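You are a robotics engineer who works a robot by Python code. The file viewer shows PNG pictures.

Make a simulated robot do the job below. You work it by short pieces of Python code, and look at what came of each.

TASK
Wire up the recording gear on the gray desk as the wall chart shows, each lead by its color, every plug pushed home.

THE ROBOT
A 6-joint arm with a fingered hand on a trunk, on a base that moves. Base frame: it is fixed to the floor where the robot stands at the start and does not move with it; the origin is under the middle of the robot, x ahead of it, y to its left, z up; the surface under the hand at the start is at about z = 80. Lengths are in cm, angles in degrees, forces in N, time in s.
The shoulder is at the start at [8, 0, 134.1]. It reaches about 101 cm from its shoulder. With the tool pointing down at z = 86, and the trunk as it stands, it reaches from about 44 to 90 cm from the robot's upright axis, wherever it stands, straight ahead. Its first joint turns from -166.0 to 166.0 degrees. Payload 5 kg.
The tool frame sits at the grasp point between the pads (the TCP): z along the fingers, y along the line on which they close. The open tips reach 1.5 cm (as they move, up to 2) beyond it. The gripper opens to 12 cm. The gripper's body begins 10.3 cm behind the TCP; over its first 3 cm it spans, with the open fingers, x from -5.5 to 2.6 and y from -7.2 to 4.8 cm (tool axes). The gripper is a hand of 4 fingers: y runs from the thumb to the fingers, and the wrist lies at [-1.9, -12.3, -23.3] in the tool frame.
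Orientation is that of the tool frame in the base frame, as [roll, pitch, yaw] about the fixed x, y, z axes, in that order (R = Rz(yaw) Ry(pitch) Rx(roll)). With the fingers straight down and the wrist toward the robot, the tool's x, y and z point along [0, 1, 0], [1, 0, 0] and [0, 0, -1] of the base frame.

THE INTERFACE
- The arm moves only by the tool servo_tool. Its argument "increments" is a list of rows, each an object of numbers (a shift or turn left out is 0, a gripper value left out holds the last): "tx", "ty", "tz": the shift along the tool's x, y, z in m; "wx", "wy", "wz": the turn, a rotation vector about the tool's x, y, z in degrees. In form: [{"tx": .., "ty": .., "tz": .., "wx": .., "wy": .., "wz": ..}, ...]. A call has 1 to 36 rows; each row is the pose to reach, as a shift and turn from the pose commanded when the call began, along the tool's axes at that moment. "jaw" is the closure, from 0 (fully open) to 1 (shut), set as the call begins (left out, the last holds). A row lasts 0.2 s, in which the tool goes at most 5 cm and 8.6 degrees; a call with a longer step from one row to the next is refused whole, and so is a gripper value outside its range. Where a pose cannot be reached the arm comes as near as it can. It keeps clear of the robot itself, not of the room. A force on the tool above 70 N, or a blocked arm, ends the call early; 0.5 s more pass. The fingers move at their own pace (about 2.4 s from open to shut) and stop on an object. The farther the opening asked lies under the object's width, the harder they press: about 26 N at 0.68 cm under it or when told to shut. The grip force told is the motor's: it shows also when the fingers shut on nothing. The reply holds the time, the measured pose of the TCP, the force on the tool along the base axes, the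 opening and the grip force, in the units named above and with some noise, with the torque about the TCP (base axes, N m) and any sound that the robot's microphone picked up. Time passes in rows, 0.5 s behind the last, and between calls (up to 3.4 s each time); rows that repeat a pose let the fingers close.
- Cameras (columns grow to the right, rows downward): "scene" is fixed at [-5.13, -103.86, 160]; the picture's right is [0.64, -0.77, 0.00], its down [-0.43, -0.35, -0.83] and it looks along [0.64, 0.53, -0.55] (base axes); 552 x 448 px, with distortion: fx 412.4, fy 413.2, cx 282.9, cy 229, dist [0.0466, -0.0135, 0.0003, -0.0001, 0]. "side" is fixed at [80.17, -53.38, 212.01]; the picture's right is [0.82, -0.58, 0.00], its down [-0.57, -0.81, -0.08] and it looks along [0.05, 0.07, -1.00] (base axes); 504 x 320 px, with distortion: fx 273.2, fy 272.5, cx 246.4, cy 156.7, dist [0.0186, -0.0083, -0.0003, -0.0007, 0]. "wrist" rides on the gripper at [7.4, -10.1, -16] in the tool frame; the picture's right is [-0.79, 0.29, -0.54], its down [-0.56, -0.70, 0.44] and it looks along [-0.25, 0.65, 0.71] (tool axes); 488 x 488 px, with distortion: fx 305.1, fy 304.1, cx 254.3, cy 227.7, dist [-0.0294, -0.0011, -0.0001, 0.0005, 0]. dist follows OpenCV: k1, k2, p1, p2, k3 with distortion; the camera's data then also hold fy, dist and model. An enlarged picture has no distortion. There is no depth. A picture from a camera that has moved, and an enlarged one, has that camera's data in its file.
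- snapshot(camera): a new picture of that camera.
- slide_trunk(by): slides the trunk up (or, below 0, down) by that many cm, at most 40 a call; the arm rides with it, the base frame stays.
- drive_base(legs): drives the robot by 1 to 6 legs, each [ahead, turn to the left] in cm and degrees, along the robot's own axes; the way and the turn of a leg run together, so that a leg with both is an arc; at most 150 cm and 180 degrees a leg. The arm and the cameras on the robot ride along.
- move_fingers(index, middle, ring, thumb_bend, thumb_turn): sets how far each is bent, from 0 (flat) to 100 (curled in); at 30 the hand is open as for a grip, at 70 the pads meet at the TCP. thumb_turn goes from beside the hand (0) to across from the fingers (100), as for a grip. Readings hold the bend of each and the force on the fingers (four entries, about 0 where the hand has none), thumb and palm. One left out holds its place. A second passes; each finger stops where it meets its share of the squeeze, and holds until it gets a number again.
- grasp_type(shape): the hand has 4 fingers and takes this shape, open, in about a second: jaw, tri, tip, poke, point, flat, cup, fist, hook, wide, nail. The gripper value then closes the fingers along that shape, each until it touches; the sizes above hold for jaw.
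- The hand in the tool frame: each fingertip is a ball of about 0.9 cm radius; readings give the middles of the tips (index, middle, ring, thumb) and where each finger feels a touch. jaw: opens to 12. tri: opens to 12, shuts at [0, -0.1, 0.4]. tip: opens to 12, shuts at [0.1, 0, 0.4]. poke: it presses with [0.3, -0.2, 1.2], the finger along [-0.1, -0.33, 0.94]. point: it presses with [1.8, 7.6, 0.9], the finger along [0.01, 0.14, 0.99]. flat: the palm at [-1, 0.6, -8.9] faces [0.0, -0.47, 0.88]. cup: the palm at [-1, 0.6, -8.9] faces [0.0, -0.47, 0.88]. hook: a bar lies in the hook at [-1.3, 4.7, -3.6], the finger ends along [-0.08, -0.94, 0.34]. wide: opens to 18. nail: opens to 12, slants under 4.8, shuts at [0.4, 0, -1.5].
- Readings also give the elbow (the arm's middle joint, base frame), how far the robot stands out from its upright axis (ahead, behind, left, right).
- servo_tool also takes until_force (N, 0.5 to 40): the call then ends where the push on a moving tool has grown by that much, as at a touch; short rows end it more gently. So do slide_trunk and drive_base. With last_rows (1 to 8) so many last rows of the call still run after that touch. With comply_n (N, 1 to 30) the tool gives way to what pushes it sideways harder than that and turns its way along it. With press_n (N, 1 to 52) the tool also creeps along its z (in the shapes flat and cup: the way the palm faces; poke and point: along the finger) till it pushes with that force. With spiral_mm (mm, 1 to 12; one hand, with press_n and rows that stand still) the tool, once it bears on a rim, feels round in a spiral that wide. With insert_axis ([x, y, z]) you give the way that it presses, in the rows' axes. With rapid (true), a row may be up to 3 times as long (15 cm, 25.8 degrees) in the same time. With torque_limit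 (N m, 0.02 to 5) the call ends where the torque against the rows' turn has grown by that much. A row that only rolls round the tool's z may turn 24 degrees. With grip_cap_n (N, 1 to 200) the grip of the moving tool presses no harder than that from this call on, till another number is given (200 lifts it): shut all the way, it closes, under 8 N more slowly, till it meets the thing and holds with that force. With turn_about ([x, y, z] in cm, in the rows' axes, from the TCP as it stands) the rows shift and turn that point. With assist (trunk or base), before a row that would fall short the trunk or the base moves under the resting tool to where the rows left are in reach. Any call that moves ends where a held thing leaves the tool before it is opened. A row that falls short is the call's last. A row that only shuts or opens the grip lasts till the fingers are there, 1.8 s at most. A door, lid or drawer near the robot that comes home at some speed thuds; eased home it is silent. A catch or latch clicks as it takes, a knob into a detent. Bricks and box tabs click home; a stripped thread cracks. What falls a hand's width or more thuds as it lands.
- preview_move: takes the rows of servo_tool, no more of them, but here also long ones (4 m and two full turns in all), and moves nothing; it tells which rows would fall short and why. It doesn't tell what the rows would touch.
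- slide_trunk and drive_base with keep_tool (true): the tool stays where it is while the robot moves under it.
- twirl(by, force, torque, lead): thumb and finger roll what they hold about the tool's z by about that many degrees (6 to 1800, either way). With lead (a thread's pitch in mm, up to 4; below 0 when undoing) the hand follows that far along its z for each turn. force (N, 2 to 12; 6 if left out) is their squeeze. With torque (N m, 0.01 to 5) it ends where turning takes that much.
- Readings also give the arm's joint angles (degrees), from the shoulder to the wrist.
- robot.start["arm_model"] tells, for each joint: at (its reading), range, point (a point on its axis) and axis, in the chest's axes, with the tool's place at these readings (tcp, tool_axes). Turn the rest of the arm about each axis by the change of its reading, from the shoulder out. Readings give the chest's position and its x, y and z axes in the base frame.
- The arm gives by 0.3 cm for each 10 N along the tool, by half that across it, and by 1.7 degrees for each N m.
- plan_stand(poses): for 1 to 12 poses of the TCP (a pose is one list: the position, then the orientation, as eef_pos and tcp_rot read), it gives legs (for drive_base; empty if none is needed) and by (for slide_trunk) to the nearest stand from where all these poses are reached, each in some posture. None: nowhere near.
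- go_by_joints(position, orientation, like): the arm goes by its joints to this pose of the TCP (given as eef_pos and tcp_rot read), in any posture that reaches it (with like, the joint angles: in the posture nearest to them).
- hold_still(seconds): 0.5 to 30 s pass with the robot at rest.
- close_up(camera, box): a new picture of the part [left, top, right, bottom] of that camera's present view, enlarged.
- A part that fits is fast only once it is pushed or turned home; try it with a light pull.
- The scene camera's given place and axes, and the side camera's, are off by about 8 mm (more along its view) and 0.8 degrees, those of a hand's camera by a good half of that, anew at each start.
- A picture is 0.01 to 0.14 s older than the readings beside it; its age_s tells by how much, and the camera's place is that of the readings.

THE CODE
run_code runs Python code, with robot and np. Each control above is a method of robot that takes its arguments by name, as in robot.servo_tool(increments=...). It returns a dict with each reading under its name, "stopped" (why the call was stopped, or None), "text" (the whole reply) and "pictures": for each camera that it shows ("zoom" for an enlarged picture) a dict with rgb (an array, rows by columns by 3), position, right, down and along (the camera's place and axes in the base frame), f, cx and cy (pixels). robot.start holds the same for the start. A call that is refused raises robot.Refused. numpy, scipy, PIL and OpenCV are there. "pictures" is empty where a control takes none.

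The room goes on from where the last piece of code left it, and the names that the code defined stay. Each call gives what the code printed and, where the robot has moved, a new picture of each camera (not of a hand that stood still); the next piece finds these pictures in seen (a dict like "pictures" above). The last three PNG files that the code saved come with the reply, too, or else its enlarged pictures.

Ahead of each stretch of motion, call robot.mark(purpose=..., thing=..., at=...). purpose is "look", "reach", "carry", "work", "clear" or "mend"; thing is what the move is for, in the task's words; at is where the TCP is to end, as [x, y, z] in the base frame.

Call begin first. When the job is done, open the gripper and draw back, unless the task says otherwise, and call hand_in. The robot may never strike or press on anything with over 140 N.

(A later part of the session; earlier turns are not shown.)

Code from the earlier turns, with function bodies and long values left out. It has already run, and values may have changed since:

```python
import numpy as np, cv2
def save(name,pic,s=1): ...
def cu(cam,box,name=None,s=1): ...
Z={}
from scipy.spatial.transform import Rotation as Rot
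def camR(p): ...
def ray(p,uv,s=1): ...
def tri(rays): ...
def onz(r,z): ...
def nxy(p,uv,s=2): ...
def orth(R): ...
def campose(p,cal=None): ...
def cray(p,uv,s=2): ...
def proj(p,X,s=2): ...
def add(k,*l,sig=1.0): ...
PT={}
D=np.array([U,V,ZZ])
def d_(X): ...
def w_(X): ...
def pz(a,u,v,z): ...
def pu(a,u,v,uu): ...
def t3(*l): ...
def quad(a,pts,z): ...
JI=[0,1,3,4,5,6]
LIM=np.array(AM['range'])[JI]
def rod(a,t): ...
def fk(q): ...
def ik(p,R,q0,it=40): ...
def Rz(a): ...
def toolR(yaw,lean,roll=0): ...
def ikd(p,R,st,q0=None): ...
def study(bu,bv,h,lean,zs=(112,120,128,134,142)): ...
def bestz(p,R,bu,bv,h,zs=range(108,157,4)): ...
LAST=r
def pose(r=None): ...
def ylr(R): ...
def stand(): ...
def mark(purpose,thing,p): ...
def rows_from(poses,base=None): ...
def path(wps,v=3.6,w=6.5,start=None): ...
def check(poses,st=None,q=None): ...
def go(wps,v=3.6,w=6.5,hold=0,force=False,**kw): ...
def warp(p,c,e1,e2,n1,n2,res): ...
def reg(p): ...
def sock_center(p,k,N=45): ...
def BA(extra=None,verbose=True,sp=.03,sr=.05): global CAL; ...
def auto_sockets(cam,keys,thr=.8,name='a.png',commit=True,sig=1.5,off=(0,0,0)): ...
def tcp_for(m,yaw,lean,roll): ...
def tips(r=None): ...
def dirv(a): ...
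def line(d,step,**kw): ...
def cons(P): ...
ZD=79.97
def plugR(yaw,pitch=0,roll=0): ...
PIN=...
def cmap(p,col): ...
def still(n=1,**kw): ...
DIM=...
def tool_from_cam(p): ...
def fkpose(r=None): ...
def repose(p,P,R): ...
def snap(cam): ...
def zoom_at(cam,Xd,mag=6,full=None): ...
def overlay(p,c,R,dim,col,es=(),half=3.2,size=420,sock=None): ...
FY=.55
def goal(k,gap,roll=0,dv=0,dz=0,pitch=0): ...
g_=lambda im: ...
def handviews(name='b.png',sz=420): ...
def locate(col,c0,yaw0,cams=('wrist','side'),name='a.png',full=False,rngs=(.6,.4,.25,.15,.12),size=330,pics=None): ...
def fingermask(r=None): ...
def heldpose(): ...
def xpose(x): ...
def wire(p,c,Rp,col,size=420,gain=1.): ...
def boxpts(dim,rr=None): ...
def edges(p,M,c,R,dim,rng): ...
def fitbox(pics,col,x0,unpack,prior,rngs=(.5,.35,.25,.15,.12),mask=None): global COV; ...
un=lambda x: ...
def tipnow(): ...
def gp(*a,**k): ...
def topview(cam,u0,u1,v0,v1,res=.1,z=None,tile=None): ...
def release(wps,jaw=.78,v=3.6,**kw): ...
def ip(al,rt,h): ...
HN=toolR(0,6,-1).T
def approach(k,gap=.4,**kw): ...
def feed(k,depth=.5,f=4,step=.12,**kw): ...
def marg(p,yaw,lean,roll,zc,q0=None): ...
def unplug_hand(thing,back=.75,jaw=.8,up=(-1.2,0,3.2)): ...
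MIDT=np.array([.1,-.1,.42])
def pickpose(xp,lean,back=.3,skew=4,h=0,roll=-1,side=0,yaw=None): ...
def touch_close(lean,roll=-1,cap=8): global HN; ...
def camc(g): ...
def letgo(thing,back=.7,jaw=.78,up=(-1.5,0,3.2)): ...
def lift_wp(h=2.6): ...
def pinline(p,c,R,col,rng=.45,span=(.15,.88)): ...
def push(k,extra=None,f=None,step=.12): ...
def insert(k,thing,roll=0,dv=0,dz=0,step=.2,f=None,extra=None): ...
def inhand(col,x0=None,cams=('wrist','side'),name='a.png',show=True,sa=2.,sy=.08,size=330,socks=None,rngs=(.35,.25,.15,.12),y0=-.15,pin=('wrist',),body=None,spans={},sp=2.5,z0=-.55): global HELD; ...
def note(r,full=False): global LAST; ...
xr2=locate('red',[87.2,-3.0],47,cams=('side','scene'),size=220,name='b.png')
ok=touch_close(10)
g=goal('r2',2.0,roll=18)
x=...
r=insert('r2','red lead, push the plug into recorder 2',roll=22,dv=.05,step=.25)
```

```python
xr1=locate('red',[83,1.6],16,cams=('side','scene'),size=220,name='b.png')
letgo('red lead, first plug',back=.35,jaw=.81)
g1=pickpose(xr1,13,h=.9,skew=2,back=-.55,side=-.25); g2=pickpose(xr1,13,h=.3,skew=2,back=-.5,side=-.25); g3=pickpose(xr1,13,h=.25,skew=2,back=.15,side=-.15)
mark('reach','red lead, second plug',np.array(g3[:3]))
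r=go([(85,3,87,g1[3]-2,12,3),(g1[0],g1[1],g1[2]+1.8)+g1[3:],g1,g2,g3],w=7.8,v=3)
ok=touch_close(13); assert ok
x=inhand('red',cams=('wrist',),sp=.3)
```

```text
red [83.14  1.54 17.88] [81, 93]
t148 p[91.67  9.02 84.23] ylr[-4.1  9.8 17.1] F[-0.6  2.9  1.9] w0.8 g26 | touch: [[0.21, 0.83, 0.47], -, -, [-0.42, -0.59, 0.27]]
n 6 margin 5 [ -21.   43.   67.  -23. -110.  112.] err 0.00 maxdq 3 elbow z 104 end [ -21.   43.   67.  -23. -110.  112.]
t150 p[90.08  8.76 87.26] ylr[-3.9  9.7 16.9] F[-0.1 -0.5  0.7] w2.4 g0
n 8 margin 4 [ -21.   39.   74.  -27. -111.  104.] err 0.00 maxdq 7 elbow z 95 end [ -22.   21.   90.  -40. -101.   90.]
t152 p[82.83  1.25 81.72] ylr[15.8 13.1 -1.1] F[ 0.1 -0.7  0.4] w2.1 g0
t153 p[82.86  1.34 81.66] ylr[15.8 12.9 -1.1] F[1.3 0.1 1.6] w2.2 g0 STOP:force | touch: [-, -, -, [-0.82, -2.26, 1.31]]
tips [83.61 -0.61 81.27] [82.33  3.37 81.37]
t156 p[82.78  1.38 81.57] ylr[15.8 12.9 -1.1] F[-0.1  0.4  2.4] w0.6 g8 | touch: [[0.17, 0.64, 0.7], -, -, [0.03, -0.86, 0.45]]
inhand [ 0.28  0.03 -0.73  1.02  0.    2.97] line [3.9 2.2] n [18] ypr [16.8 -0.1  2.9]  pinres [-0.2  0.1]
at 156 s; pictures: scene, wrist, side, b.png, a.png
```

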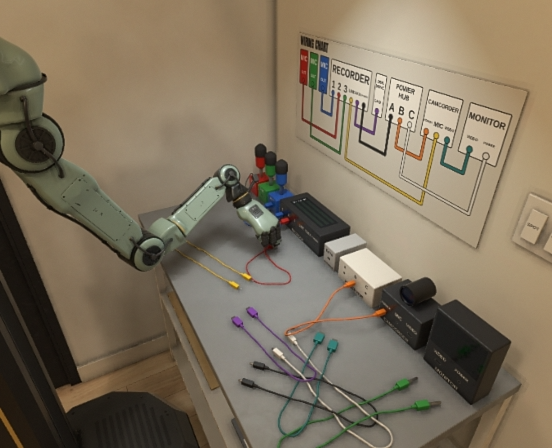

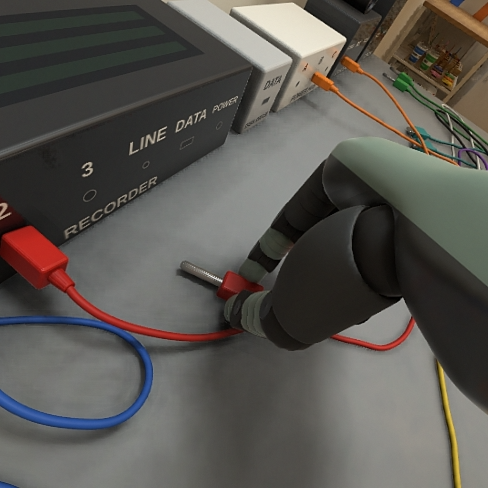

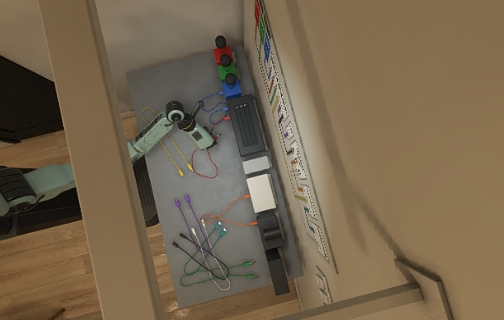

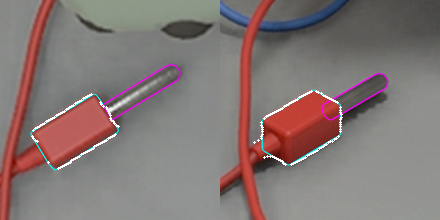

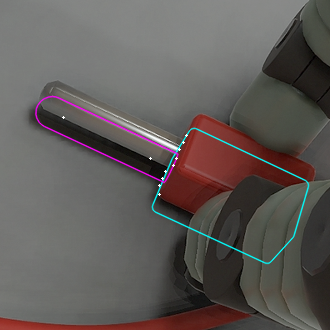

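```python
x=inhand('red',[.35,-.12,-.55,0,0,0],cams=('wrist',),sp=.3,pin=(),show=False)
g=goal('mR',2.2,roll=34); gf=goal('mR',-4.2,roll=34); print(np.round(g,1),camc(gf))
st=stand()
for zc in (120,122,124): check([(np.array(gf[:3]),toolR(*gf[3:]))],st=st[:3]+(zc,),q=np.array([-38,60,35,-15,-85,140.]))
gu=(g[0],g[1],g[2]+10)+g[3:]
wps=[lift_wp(3),(82.5,9,88,28,13,5),(82.5,24,91.5,18,13,20),gu]
check(path(wps))
```

```text
inhand [ 0.3  -0.15 -0.41  0.97 -0.08  6.  ] line [3.9 2.2] n [44] ypr [16.7 -0.2  5.9]  pinres []
[86.  38.2 84.2 -0.5 12.6 27. ] (array([ 96.1,  39.4, 104.3]), array([ 85.5,  39.1, 109.7]))
n 1 margin 17 [-38.  66.  35. -14. -98. 133.] err 2.38 maxdq 13 elbow z 107 end [-38.  66.  35. -14. -98. 133.]
n 1 margin 19 [-38.  65.  35. -14. -96. 133.] err 2.62 maxdq 11 elbow z 108 end [-38.  65.  35. -14. -96. 133.]
n 1 margin 20 [-38.  63.  35. -14. -95. 134.] err 2.90 maxdq 10 elbow z 109 end [-38.  63.  35. -14. -95. 134.]
n 14 margin 1 [ -35.   40.   80.  -21. -114.  104.] err 0.01 maxdq 11 elbow z 95 end [ -41.   63.   39.  -15. -101.  136.]
at 156 s; pictures: 473_zoom.png
```

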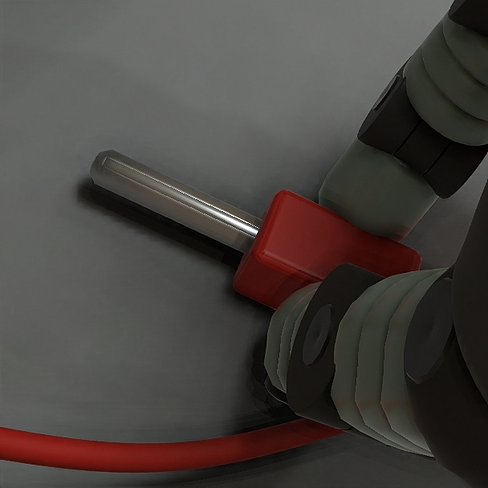

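```python
g=goal('mR',2.2,roll=52); gf=goal('mR',-4.2,roll=52); print(np.round(g,1),camc(gf))
assert check([(np.array(gf[:3]),toolR(*gf[3:]))],st=st[:3]+(123.4,),q=np.array([-38,60,45,-15,-85,140.]))
gu=(g[0],g[1],g[2]+8)+g[3:]
wps=[lift_wp(3),(82.8,9,87.5,28,13,5),(83,24,90,18,13,22),gu]
mark('carry','red lead, second plug to the red microphone',g[:3])
r=go(wps,v=2.8,w=7,grip_cap_n=200)
if not r['stopped']:
    r=note(robot.slide_trunk(by=-8)); print(np.round(stand(),1))
    x=inhand('red',x,socks='mR',cams=('wrist','side','scene'),pin=('wrist',),body=('wrist','side'))
```

```text
[86.  38.  84.1 -0.8 12.1 45. ] (array([ 96.2,  32.9, 103.5]), array([ 85.6,  31. , 108.6]))
n 1 margin 30 [-33.  63.  33.   1. -85. 132.] err 0.01 maxdq 16 elbow z 108 end [-33.  63.  33.   1. -85. 132.]
n 17 margin 3 [ -32.   37.   82.  -22. -112.  100.] err 0.01 maxdq 6 elbow z 95 end [-36.  50.  60.   0. -98. 135.]
t159 p[86.12 38.03 92.06] ylr[-1.1 11.8 45.2] F[ 0.  -1.2 -0.2] w0.4 g12 | touch: [[0.05, 0.55, 0.43], -, -, [-0.17, -0.79, 0.41]]
t161 p[86.18 37.92 84.18] ylr[-0.9 12.  45.2] F[-0.5 -0.2 -0.3] w0.4 g12 | touch: [[0.15, 0.66, 0.47], -, -, [-0.05, -0.79, 0.45]]
[ 17.1  -8.6   0.4 123.7]
inhand [ 0.29 -0.1  -0.45 10.98  0.13  2.68] line [11.4  0.8] n [39, 39] ypr [ 7.3  7.3 48.4] tip-sock [-2.19  0.51  0.66] pinres [-1.   0.1]
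at 161 s; pictures: scene, wrist, side, a.png
```

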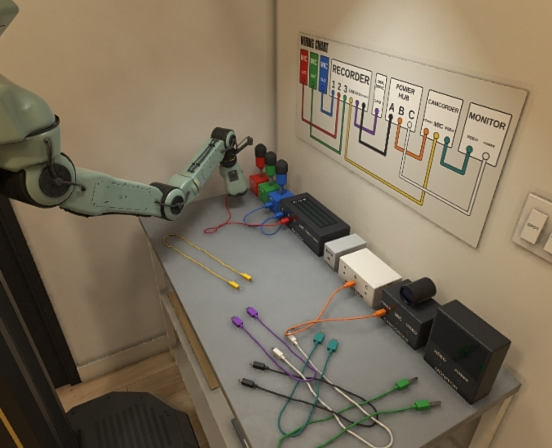

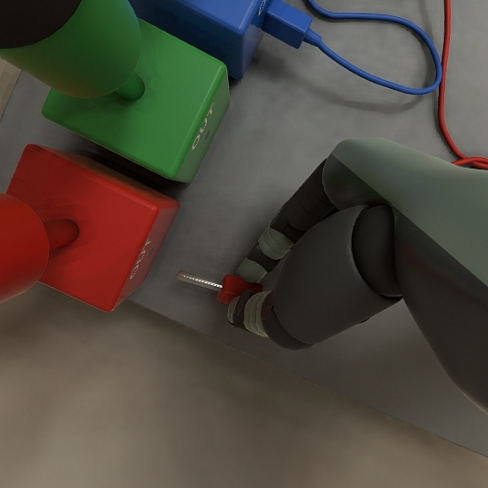

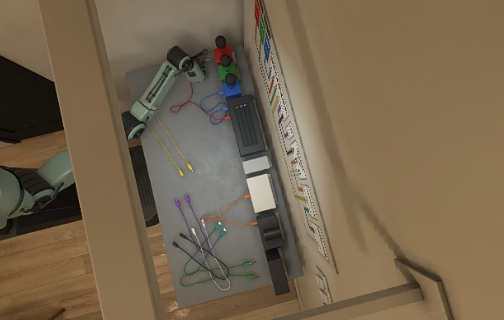

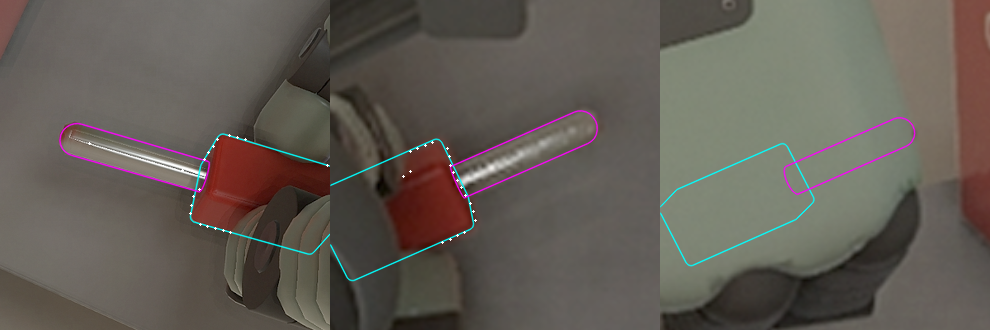

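```python
for rl in (44,48,52,56):
    gf=goal('mR',-4.2,roll=rl); print(rl,np.round(gf,1),camc(gf)); check([(np.array(gf[:3]),toolR(*gf[3:]))],q=np.array([-35,60,45,0,-85,135.]))
auto_sockets('wrist',['mR','mG'],name='b.png',commit=False)
```

```text
44 [ 92.5  38.1  84.2 -13.7   3.5  39.4] (array([ 98.1,  34. , 103.4]), array([ 88. ,  33.8, 109.9]))
n 1 margin -1 [-34.  79.   1.  -0. -76. 140.] err 2.42 maxdq 44 elbow z 120 end [-34.  79.   1.  -0. -76. 140.]
48 [ 92.5  38.   84.1 -14.6   2.2  43.3] (array([ 98.1,  32.6, 103. ]), array([ 88.1,  32. , 109.5]))
n 1 margin -1 [-32.  79.   1.   3. -73. 138.] err 1.26 maxdq 44 elbow z 120 end [-32.  79.   1.   3. -73. 138.]
52 [ 92.5  38.   84.1 -15.7   0.6  47.1] (array([ 98.1,  31.3, 102.6]), array([ 88.1,  30.2, 108.9]))
n 1 margin 13 [-31.  72.  15.   7. -79. 137.] err 0.24 maxdq 30 elbow z 115 end [-31.  72.  15.   7. -79. 137.]
56 [ 92.5  37.9  84.  -17.   -1.2  50.9] (array([ 98.1,  29.9, 102. ]), array([ 88.1,  28.4, 108.3]))
n 1 margin 23 [-30.  67.  25.  10. -82. 136.] err 0.00 maxdq 20 elbow z 111 end [-30.  67.  25.  10. -82. 136.]
mR [0.02 0.34] 0.87; mG [0.09 0.26] 0.83;
at 161 s; pictures: b.png
```

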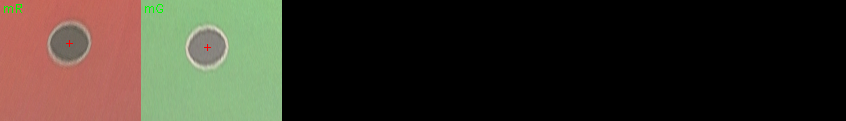

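```python
mark('work','red lead, push the plug into the red microphone',goal('mR',-3,roll=48)[:3])
approach('mR',roll=48)
r=feed('mR',roll=48,depth=1.0,step=.14)
x=inhand('red',x,socks='mR',cams=('wrist','side'),pin=(),body=('wrist','side'))
```

```text
n 8 margin 17 [-35.  51.  59.   0. -98. 135.] err 0.00 maxdq 3 elbow z 101 end [-34.  59.  43.   3. -96. 141.]
t163 p[87.81 38.2  84.02] ylr[-14.3   2.1  43.3] F[ 0.1 -0.9  0.4] w0.4 g12 | touch: [[0.18, 0.62, 0.59], -, -, [-0.1, -0.82, 0.45]]
tip-sock [-0.5   0.25 -0.13]
t166 p[89.26 37.82 84.13] ylr[-14.6   2.2  43.3] F[-0.4  0.5 -0.8] w0.4 g11 | touch: [[0.09, 0.59, 0.49], -, -, [-0.19, -0.74, 0.36]]
tip-sock [ 0.96 -0.16 -0.01]
inhand [ 0.29  0.01 -0.32 12.53 -5.4   2.11] line [13.4 -1.2] n [40, 31] ypr [ 5.6 -2.7 47.5] tip-sock [ 0.85  0.24 -0.05] pinres []
at 166 s; pictures: scene, wrist, side, a.png
```

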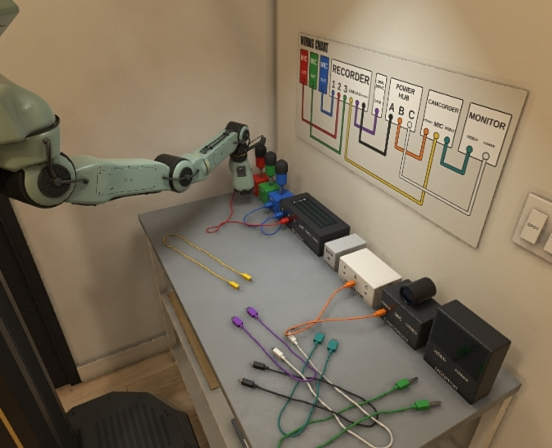

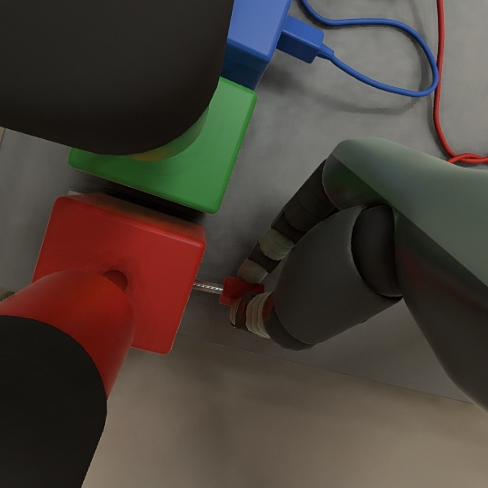

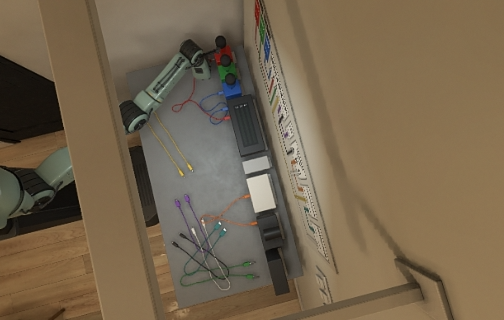

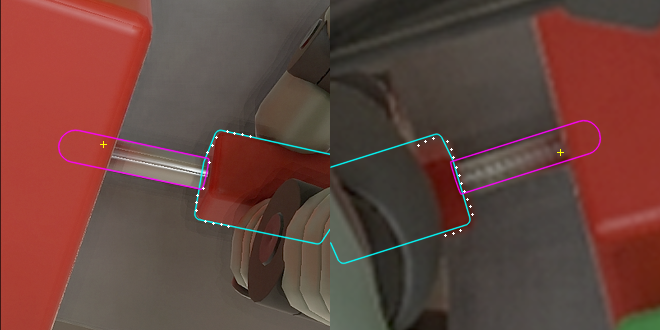

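```python
def set_held(x,col):
    global HELD
    P,R=pose(); c,Rp=xpose(x); HELD=dict(col=col,c=R.T@(c-P),R=R.T@Rp,x=np.array(x))
ps=[]
for d in np.arange(1.2,4.25,.22):
    t=np.clip((d-1.2)/1.1,0,1); set_held([.29,-.1,-.45,11-8*t,0,2.7],'red'); ps.append(gp('mR',-d,roll=48))
print([camc(tuple(p)+tuple(ylr(R)))[0] for p,R in ps[::3]]); assert check(ps)
r=note(robot.servo_tool(increments=rows_from(ps),until_force=19)); print((tipnow()-d_(PT['mR'])).round(2))
save('a.png',topview('side',55,95,-30,43,.1))
```

```text
[array([ 95.2,  32.6, 103. ]), array([ 95. ,  32.8, 103.3]), array([ 95.1,  33. , 103.5]), array([ 95.7,  33. , 103.5]), array([ 96.4,  33. , 103.5])]
n 14 margin 24 [-34.  64.  34.   3. -91. 140.] err 0.01 maxdq 2 elbow z 107 end [-33.  66.  28.   1. -83. 133.]
t168 p[90.11 37.96 83.97] ylr[-5.   9.2 43.9] F[-6.5  1.   2.3] w0.4 g26 STOP:force | touch: [[0.25, 0.66, 0.54], -, -, [-0.48, -0.79, 0.28]]
[ 1.7  -0.03 -0.19]
at 168 s; pictures: scene, wrist, side, a.png
```

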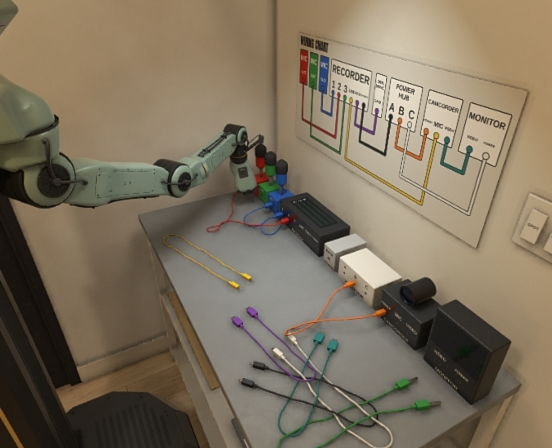

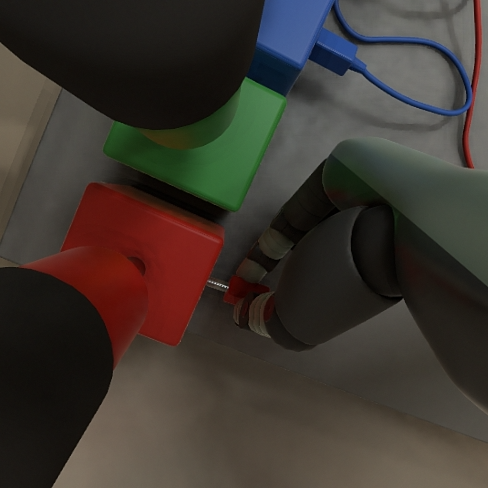

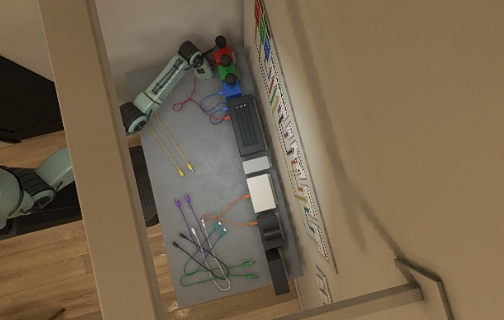

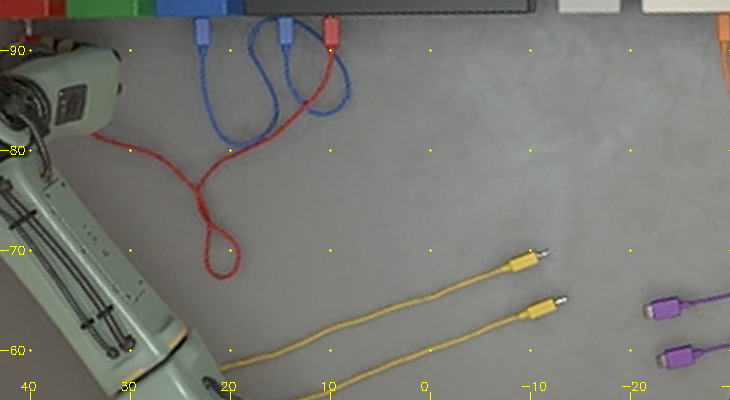

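```python
print(LAST['fingertips'],LAST['wrist_torque'])
x=inhand('red',[.1,-.1,-.45,11,0,2],socks='mR',cams=('wrist','side'),pin=(),body=('wrist','side'),size=450,sa=5,sp=6)
c,Rp=heldpose(); A=zoom_at('wrist',c+Rp[:,0],5); save('b.png',wire(A,None,None,'red',600,1.4))
```

```text
[[0.29, 1.16, 0.48], [-1.09, -0.33, -6.87], [-3.3, -0.49, -7.86], [-0.65, -1.39, 0.34]] [0.06, 0.14, -0.1]
inhand [  0.12  -0.06  -0.36   1.5  -10.35   3.82] line [19.9 -2.5] n [44, 29] ypr [ 6.1 -9.  49.5] tip-sock [ 1.33  0.35 -0.68] pinres []
at 168 s; pictures: a.png, b.png
```

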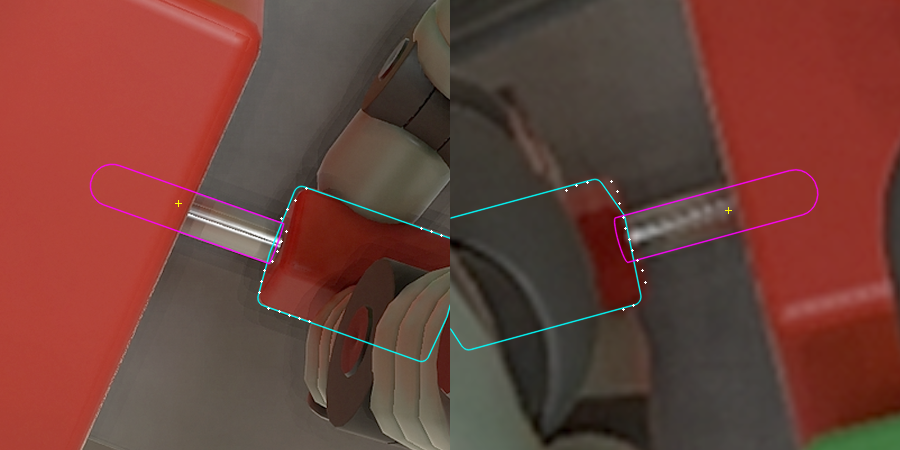

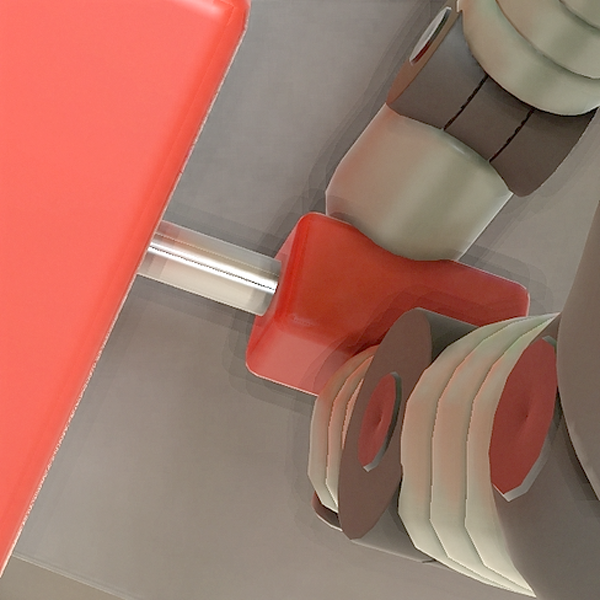

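```python
mark('mend','red lead, take the plug square',pose()[0])
r=line(-dirv(FY)*.45,.25)
r=still(1,jaw=.79); print(r['fingertips'])
pics=[zoom_at(c,d_(PT['mR'])-[2.5,0,0],5 if c=='wrist' else 6) for c in ('wrist','side')]
def insock(k,col,pics,d0,roll0,name='a.png'):
    dim=DIM[col]
    def un(x):
        R=plugR(FY+x[1],x[2],x[3]); return d_(PT[k])+[0,x[4],x[5]]-R[:,0]*(dim[0]/2+PIN[col][0]-x[0]),R,dim
    x,E=fitbox(pics,col,[d0,0,0,roll0,0,0],un,lambda x:[x[1]/3,x[2]/3,(x[3]-roll0)/10,x[4]/.08,x[5]/.08],mask=fingermask(),rngs=(.4,.25,.15,.12)); print('in socket',x.round(2))
    save(name,np.hstack([overlay(p,*un(x),col,e[::2],size=400,sock=k,half=2.7) for p,e in zip(pics,E)])); return x,un(x)
xs,(cs,Rs,_)=insock('mR','red',pics,1.35,48)
```

```text
t169 p[90.05 38.   84.04] ylr[-4.2  9.6 44.2] F[ 1.2  1.4 -0.9] w0.4 g26 | touch: [[0.18, 0.64, 0.52], -, -, [-0.4, -0.75, 0.3]]
t170 p[90.   37.92 84.11] ylr[-3.8 10.  44. ] F[ 0.1 -0.5 -0.2] w2.8 g0
[[0.1, 2.18, 0.53], [-1.17, -0.44, -5.54], [-3.32, -0.79, -6.52], [-0.07, -2.31, 0.34]]
in socket [ 1.44  1.93 -3.16 50.7   0.2   0.09]
at 170 s; pictures: scene, wrist, side, a.png
```

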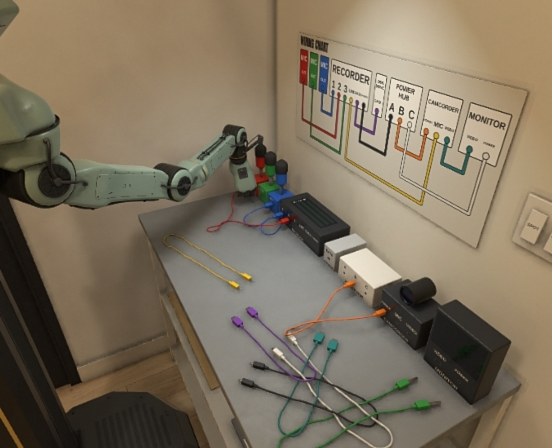

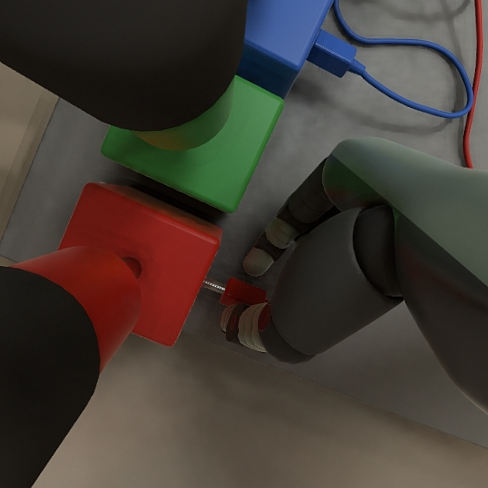

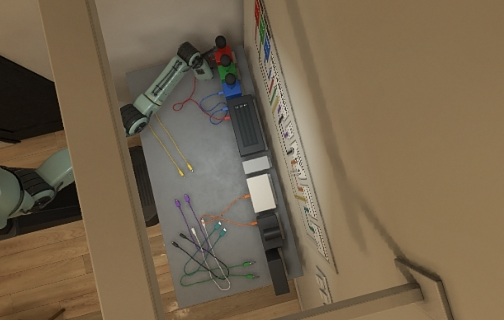

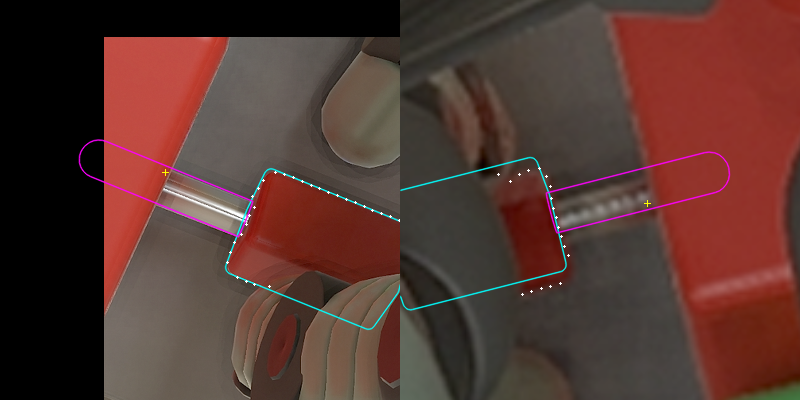

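```python
def regrip_pose(c,Rp,x=(.4,-.1,-.25,2,0,2),mid=None):
    mid=MIDT if mid is None else mid
    Rt=Rp@(HN@plugR(*x[3:])).T; return c-Rt@(mid+HN@np.array(x[:3])),Rt
Pg,Rg=regrip_pose(cs,plugR(FY+1,-1,49)); print(Pg,ylr(Rg))
r=go([tuple(Pg)+tuple(ylr(Rg))],v=.5,w=3)
r=still(3,jaw=1,grip_cap_n=200); print(r['fingertips'],r['wrist_torque'])
mark('work','red lead, push the plug into the red microphone',pose()[0]+[1.6,0,0])
r=line(dirv(FY)*(3-1.44+1.2),.22,until_force=19); print(r['fingertips'],r['wrist_torque'])
save('a.png',np.hstack([cv2.resize(g_(zoom_at(c,d_(PT['mR'])-[1,0,0],6)['rgb'][:,:488]),(400,400)) for c in ('wrist',)]))
```

```text
[89.6  38.28 84.15] [-2.36  9.46 45.9 ]
n 3 margin 24 [-34.  58.  45.   2. -91. 133.] err 0.00 maxdq 1 elbow z 105 end [-34.  58.  45.   2. -91. 133.]
t171 p[89.59 38.19 84.  ] ylr[-2.6  9.4 46.2] F[-0.6 -0.  -0.5] w2.8 g0
t173 p[89.6  38.19 83.98] ylr[-2.7  9.4 46.1] F[-0.4  0.2 -0.6] w1.1 g26 | touch: [[0.18, 0.77, 0.48], -, -, [0.13, -0.7, 0.36]]
[[0.24, 1.39, 0.56], [-1.21, -0.42, -6.32], [-3.35, -0.77, -7.25], [-0.06, -1.39, 0.32]] [-0.01, 0.03, -0.04]
t176 p[91.32 38.41 83.98] ylr[-3.2  8.7 46.1] F[-7.2 -0.8  1.1] w1.0 g26 STOP:force | touch: [[0.14, 0.9, 0.5], -, -, [-0.22, -0.62, 0.25]] | heard: snap
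[[0.24, 1.39, 0.56], [-1.13, -0.27, -6.92], [-3.35, -0.5, -7.77], [-0.28, -1.27, 0.25]] [-0.01, 0.04, -0.07]
at 177 s; pictures: scene, wrist, side, a.png
```

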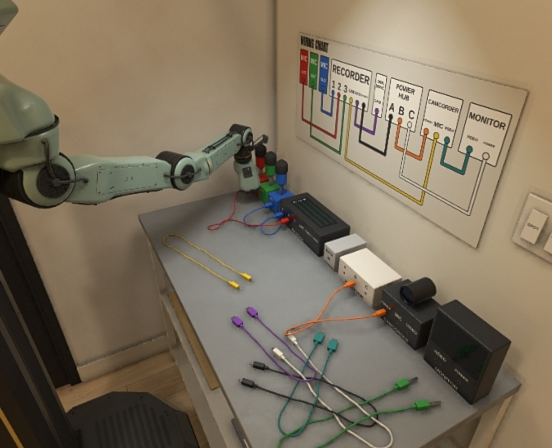

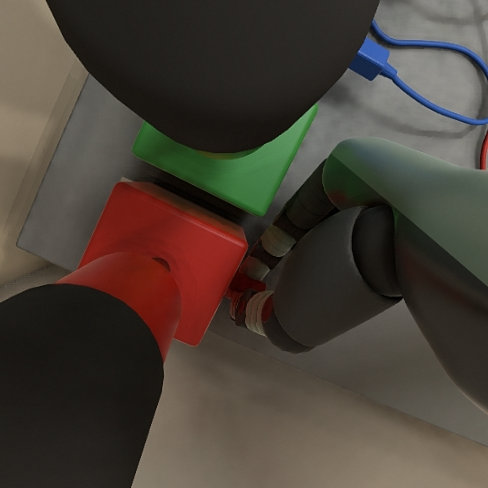

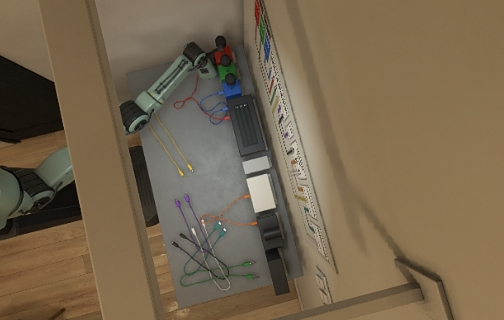

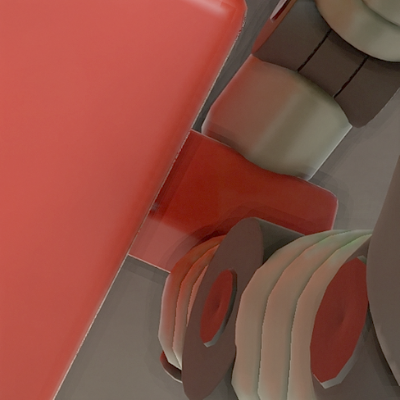

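```python
letgo('red lead, second plug',back=.45,jaw=.79,up=(-2.5,-2.2,2.6))
mark('reach','purple lead, first plug',pose()[0]+[0,0,11])
r=note(robot.slide_trunk(by=11)); print(np.round(stand(),1))
def dims(col,c0,yaw,pics,name):
    un=lambda x:(np.array([x[0],x[1],ZD+x[5]/2]),plugR(x[2]),x[3:6])
    x,E=fitbox(pics,col,np.r_[c0,yaw,DIM[col]],un,lambda x:[(x[3]-2.75)/.1],rngs=(.4,.3,.2,.15,.12)); print(col,x.round(2),np.sqrt(np.diag(COV)).round(2),[len(e) for e in E])
    save(name,np.hstack([overlay(p,*un(x),col,e[::2],size=260,half=2.6) for p,e in zip(pics,E)])); return x
for col,c0,yw,w,nm in (('pu',[64.2,-23.5],97,'w5','a.png'),('ye',[64.3,-11.0],-71,'w4','b.png'),('te',[76.9,-43.4],40,'w6','c.png')):
    dims(col,c0,yw,[Z[w]]+[zoom_at(c,c0+[80.5],6) for c in ('scene','side')],nm)
```

```text
t177 p[91.32 38.47 84.12] ylr[-2.6  9.4 46.2] F[ 2.8 -0.1  0.2] w1.0 g26 | touch: [[0.16, 0.82, 0.57], -, -, [-0.11, -0.64, 0.27]]
n 6 margin 16 [-33.  55.  55.   3. -99. 132.] err 0.00 maxdq 6 elbow z 103 end [-33.  55.  55.   3. -99. 132.]
t180 p[88.73 35.96 86.64] ylr[-2.5  9.6 46.2] F[0.2 0.6 0. ] w2.4 g0
t182 p[88.75 36.13 97.6 ] ylr[-2.5  9.4 46.2] F[0.5 0.5 0. ] w2.4 g0
[ 17.2  -8.6   0.4 134.6]
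pu [ 64.23 -23.69 101.24   2.57   1.63   1.25] [0.   0.01 0.22 0.01 0.01 0.02] [91, 88, 82]
ye [ 64.3  -11.27 -69.6    2.77   1.14   1.15] [0.   0.01 0.22 0.02 0.01 0.02] [80, 77, 75]
te [ 77.1  -43.3   40.36   2.66   2.1    1.02] [0.01 0.   0.2  0.01 0.01 0.03] [102, 96, 96]
at 182 s; pictures: scene, wrist, side, a.png, b.png, c.png
```

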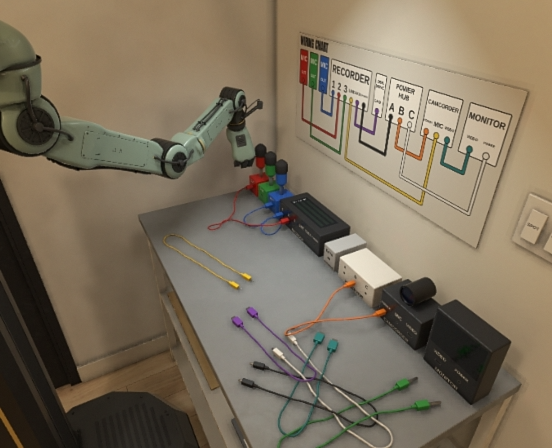

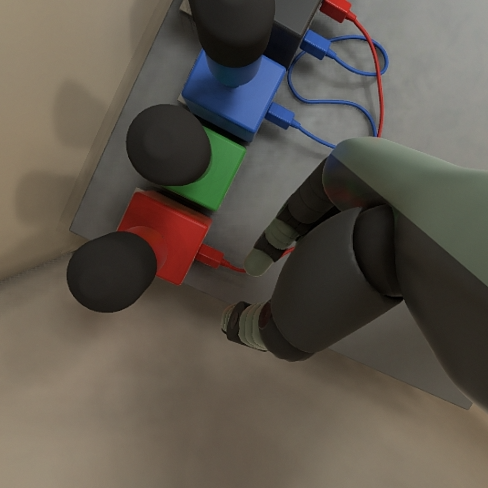

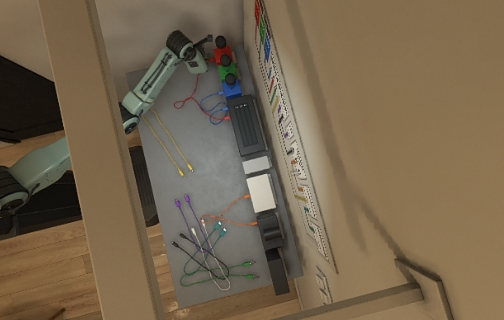

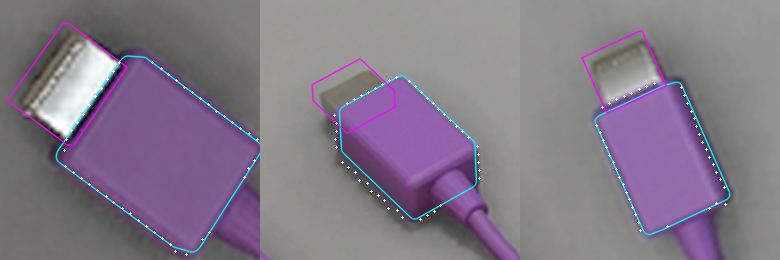

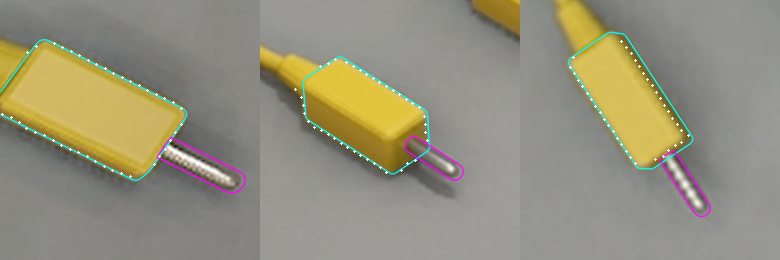

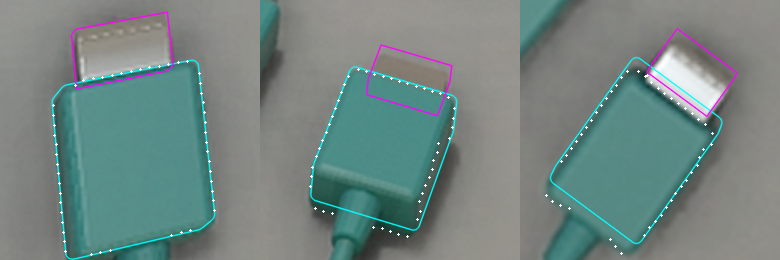

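```python
DIM['ye']=(2.7,1.13,1.15); DIM['pu']=(2.65,1.65,1.15); DIM['te']=(2.7,2.05,1.15); PIN['pu']=(1.15,1.2,.45); PIN['te']=(.95,1.4,.45)
A=zoom_at('scene',[66,-48,80.5],6); B=zoom_at('scene',[68,-60,80.5],5.5)
save('a.png',np.hstack([g_(A['rgb']),g_(B['rgb'])]),1.15)
save('b.png',topview('scene',49,94,-72,-18,.055))
```

```text
at 182 s; pictures: a.png, b.png
```

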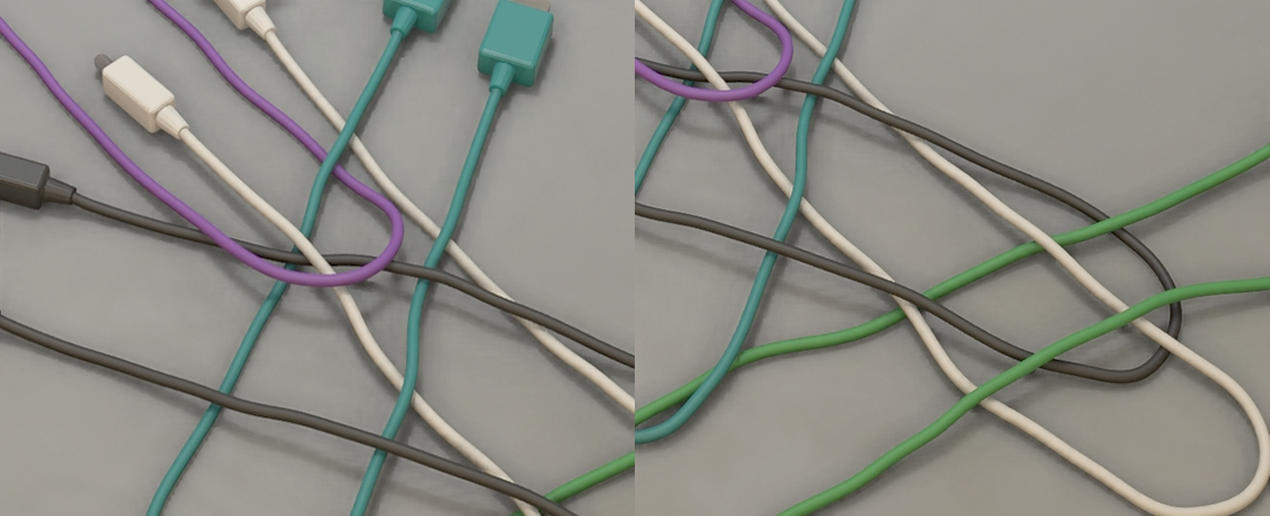

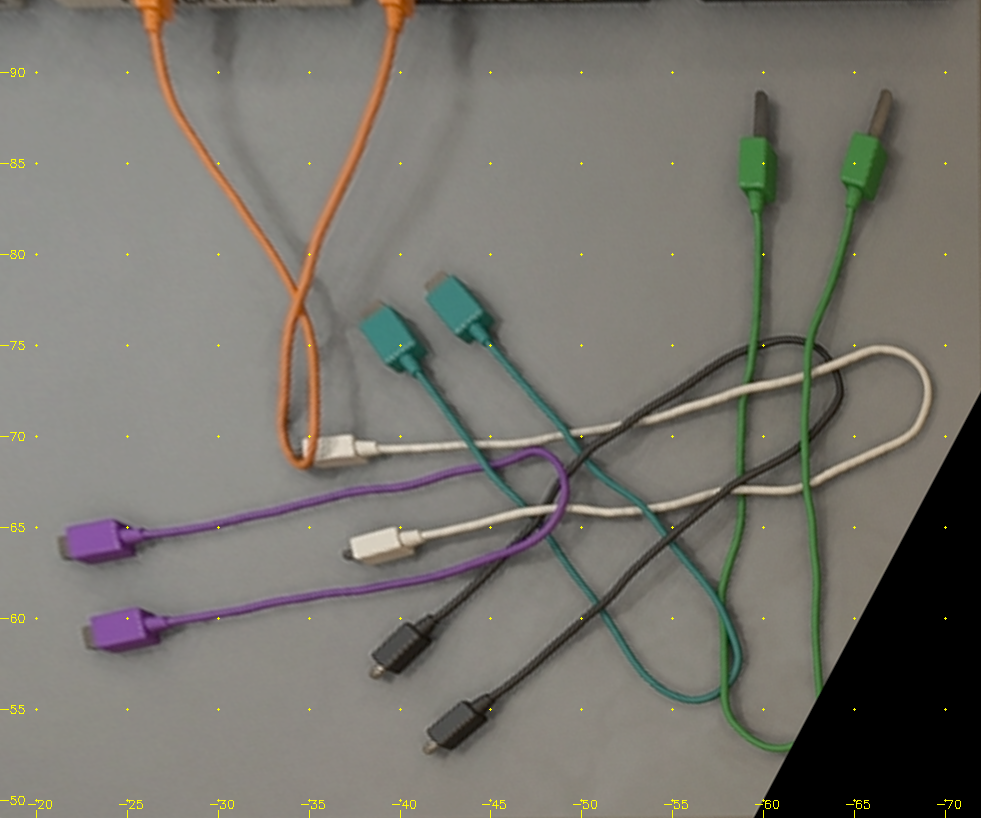

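```python
S=snap('side'); im=cv2.resize(g_(S['rgb']),None,fx=1.6,fy=1.6,interpolation=cv2.INTER_CUBIC)
for X in [(50,-64,95),(35,-66,95),(20,-68,97),(5,-70,100),(-5,-72,100),(-10,-85,115),(10,-85,115),(20,-60,125)]:
    q=proj(S,w_(X),1.6)[0]; cv2.circle(im,tuple(q.astype(int).tolist()),4,(255,0,0),-1)
save('a.png',im)
def onplane(p,uv,ax,val):
    o,d=cray(p,uv,1); o=d_(o);d=d_(d); return (o+d*(val-o[ax])/d[ax]).round(1)
print('bracket on wall',onplane(S,(400,262),0,110),onplane(S,(435,280),0,110),onplane(S,(415,295),0,110))
print('camera',d_(S['position']))
for z in (170,180,190): print(z,[onplane(S,q,2,z) for q in ((40,5),(95,5),(105,300),(160,300))])
```

```text
bracket on wall [110.  -35.7 177.2] [110.  -35.6 183.5] [110.  -39.2 178.6]
camera [ 93.94 -21.24 212.01]
170 [array([ 68.6,  13.6, 170. ]), array([ 77.1,  11.6, 170. ]), array([ 69.5, -33.6, 170. ]), array([ 77.3, -35.5, 170. ])]
180 [array([ 74.6,   5.4, 180. ]), array([ 81.1,   3.8, 180. ]), array([ 75.3, -30.6, 180. ]), array([ 81.3, -32.1, 180. ])]
190 [array([ 80.6,  -2.9, 190. ]), array([ 85.1,  -3.9, 190. ]), array([ 81.1, -27.7, 190. ]), array([ 85.2, -28.7, 190. ])]
at 182 s; pictures: a.png
```

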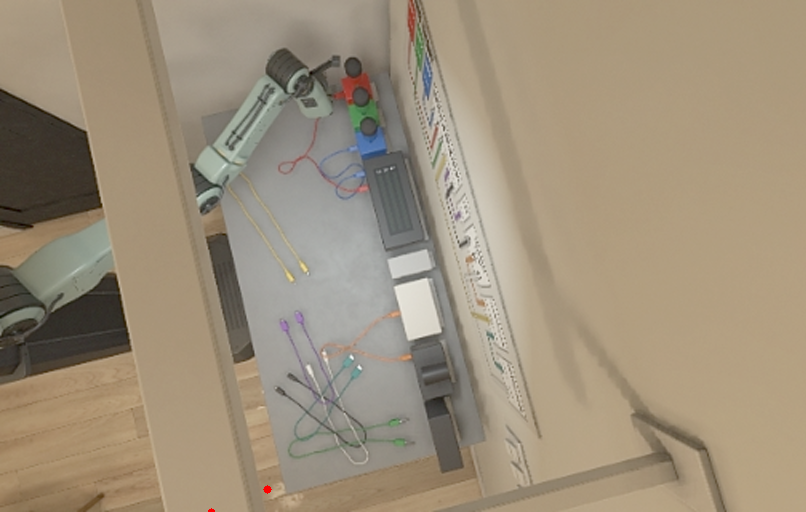

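```python
xg2=locate('gr',[84.7,-65.4],-19,cams=('side','scene'),size=220,name='b.png')
g=pickpose(xg2,12,h=.7,skew=2,roll=0); print(camc(g))
DZ=11.5; gu=(g[0],g[1],g[2]+DZ)+g[3:]
mark('reach','green lead, first plug',np.array(g[:3])-[0,0,.7])
r=go([(83,15,98,18,12,22),(82,-25,97,10,12,3),gu],w=7.5,v=4.6,jaw=.77)
r=note(robot.slide_trunk(by=-DZ)); print(np.round(stand(),1))
ok=touch_close(12,roll=0); assert ok
x=inhand('gr',cams=('wrist',),sp=.3,pin=())
```

```text
gr [ 84.72 -65.7  -17.32] [93, 97]
(array([ 91.2, -57.3,  99.4]), array([ 82. , -51.8, 104.5]))
n 25 margin -6 [ -23.   35.   97.  -22. -121.   88.] err 0.01 maxdq 14 elbow z 100 end [ 38.  60.  34. -33. -73.  80.]
Traceback (most recent call last):
  File "code86", line 6, in <module>
    r=go([(83,15,98,18,12,22),(82,-25,97,10,12,3),gu],w=7.5,v=4.6,jaw=.77)
  File "code14", line 46, in go
    if not check(ps) and not force: raise Exception('infeasible')
                                    ^^^^^^^^^^^^^^^^^^^^^^^^^^^^^
Exception: infeasible
at 182 s; pictures: b.png
```

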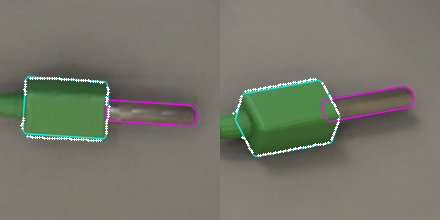

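```python
import io,contextlib
def margin(ps):
    st=stand(); q=np.array(LAST['joint angles'])[JI]; mm=999
    for i,(p,R) in enumerate(ps):
        q,e=ikd(p,R,st,q); m=np.minimum(q-LIM[:,0],LIM[:,1]-q).min()
        mm=min(mm,m if e<.2 else -50)
    return mm
def goa(wps,v=3.6,w=6.5,need=2.5,**kw):
    best=None
    for dy,dl in [(0,0),(10,0),(20,0),(20,6),(32,6),(45,8),(-10,0)]:
        W=[tuple(np.array(x)+[0,0,0,dy,dl,0]) if (i<len(wps)-1 and len(x)==6) else x[:6] for i,x in enumerate(wps)]
        m=margin(path(W,v,w))
        if best is None or m>best[0]+.5: best=(m,W,dy,dl)
        if m>=need: break
    if best[2] or best[3]: print('adjusted',best[2:],round(best[0]))
    return go(best[1],v=v,w=w,**kw)
r=goa([(84,15,96,20,12,22),(82,-25,96,15,12,3),gu],w=7.5,v=4.6,jaw=.77)
r=note(robot.slide_trunk(by=-DZ)); print(np.round(stand(),1))
ok=touch_close(12,roll=0); assert ok
x=inhand('gr',cams=('wrist',),sp=.3,pin=())
```

```text
adjusted (20, 6) 5
n 28 margin 5 [ -20.   30.  100.  -12. -110.   73.] err 0.01 maxdq 15 elbow z 97 end [ 38.  60.  34. -33. -73.  80.]
t188 p[ 84.14 -65.59  93.85] ylr[-19.4  12.1  -0.1] F[-0.5 -0.3  0.8] w2.6 g0
t190 p[ 84.14 -65.48  82.5 ] ylr[-19.2  12.1  -0.2] F[0.2 0.6 0. ] w2.6 g0
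[ 16.9  -8.7   0.4 123.1]
t191 p[ 84.07 -65.65  81.63] ylr[-19.2  12.1  -0.2] F[ 0.7  0.2 -0.4] w2.6 g0 STOP:force
tips [ 83.51 -67.92  81.18] [ 84.91 -63.41  81.21]
t194 p[ 84.16 -65.46  81.46] ylr[-19.2  12.1  -0.2] F[0.6 1.  2.8] w1.1 g8 | touch: [[0.11, 0.76, 0.47], -, -, [-0.15, -1.17, 0.62]]
inhand [ 0.51 -0.12 -0.46  3.07 -0.06  6.49] line [4.5 2.4] n [48] ypr [-16.2   0.    6.3]  pinres []
at 194 s; pictures: scene, wrist, side, a.png
```

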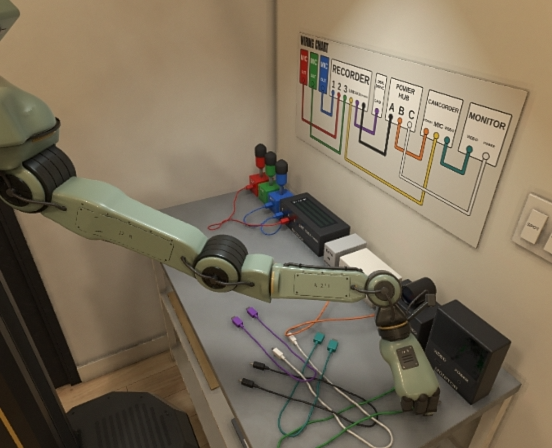

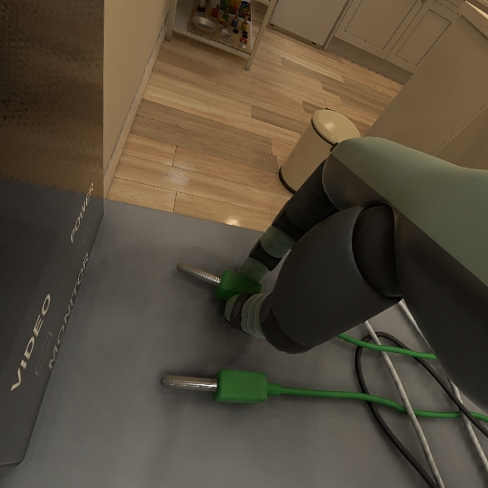

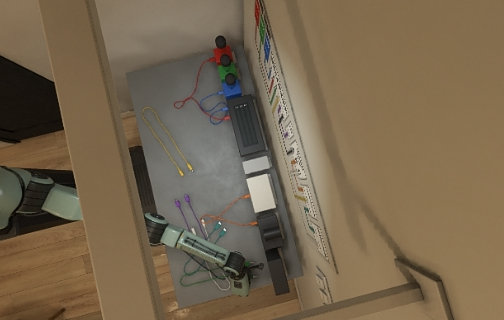

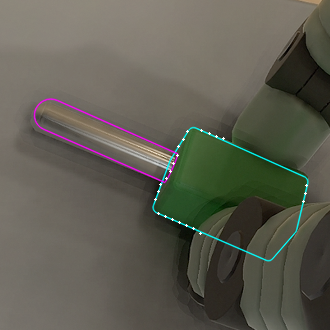

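```python
Wp=snap('wrist')
print('bin',onplane(Wp,(290,188),2,0),'counter top corner',[onplane(Wp,(466,4),2,z) for z in (85,92)],'counter edge',[onplane(Wp,(368,128),2,z) for z in (0,20,40)])
print('overhead corner thing',onplane(S,(55,315),2,0))
w1=[lift_wp(3),(76,-70,95,-40,22,0),(57,-76,102,-75,30,0),(36,-72,98,-95,22,0)]
w2=[(20,-71,97,-112,20,0),(4,-70,99,-125,20,0)]
check(path(w1+w2))
save('a.png',np.zeros((8,8,3),np.uint8))
```

```text
bin [  30.8 -165.1    0. ] counter top corner [array([ -80. , -308.4,   85. ]), array([   6.7, -180.7,   92. ])] counter edge [array([ -43.8, -253.2,    0. ]), array([ -16.5, -213.5,   20. ]), array([  10.8, -173.7,   40. ])]
overhead corner thing [-66.9 -85.3   0. ]
n 28 margin -11 [  79.   45.   89.  -54. -126.   92.] err 0.01 maxdq 7 elbow z 97 end [  95.   49.   84.  -53. -124.   92.]
at 194 s; pictures: a.png
```

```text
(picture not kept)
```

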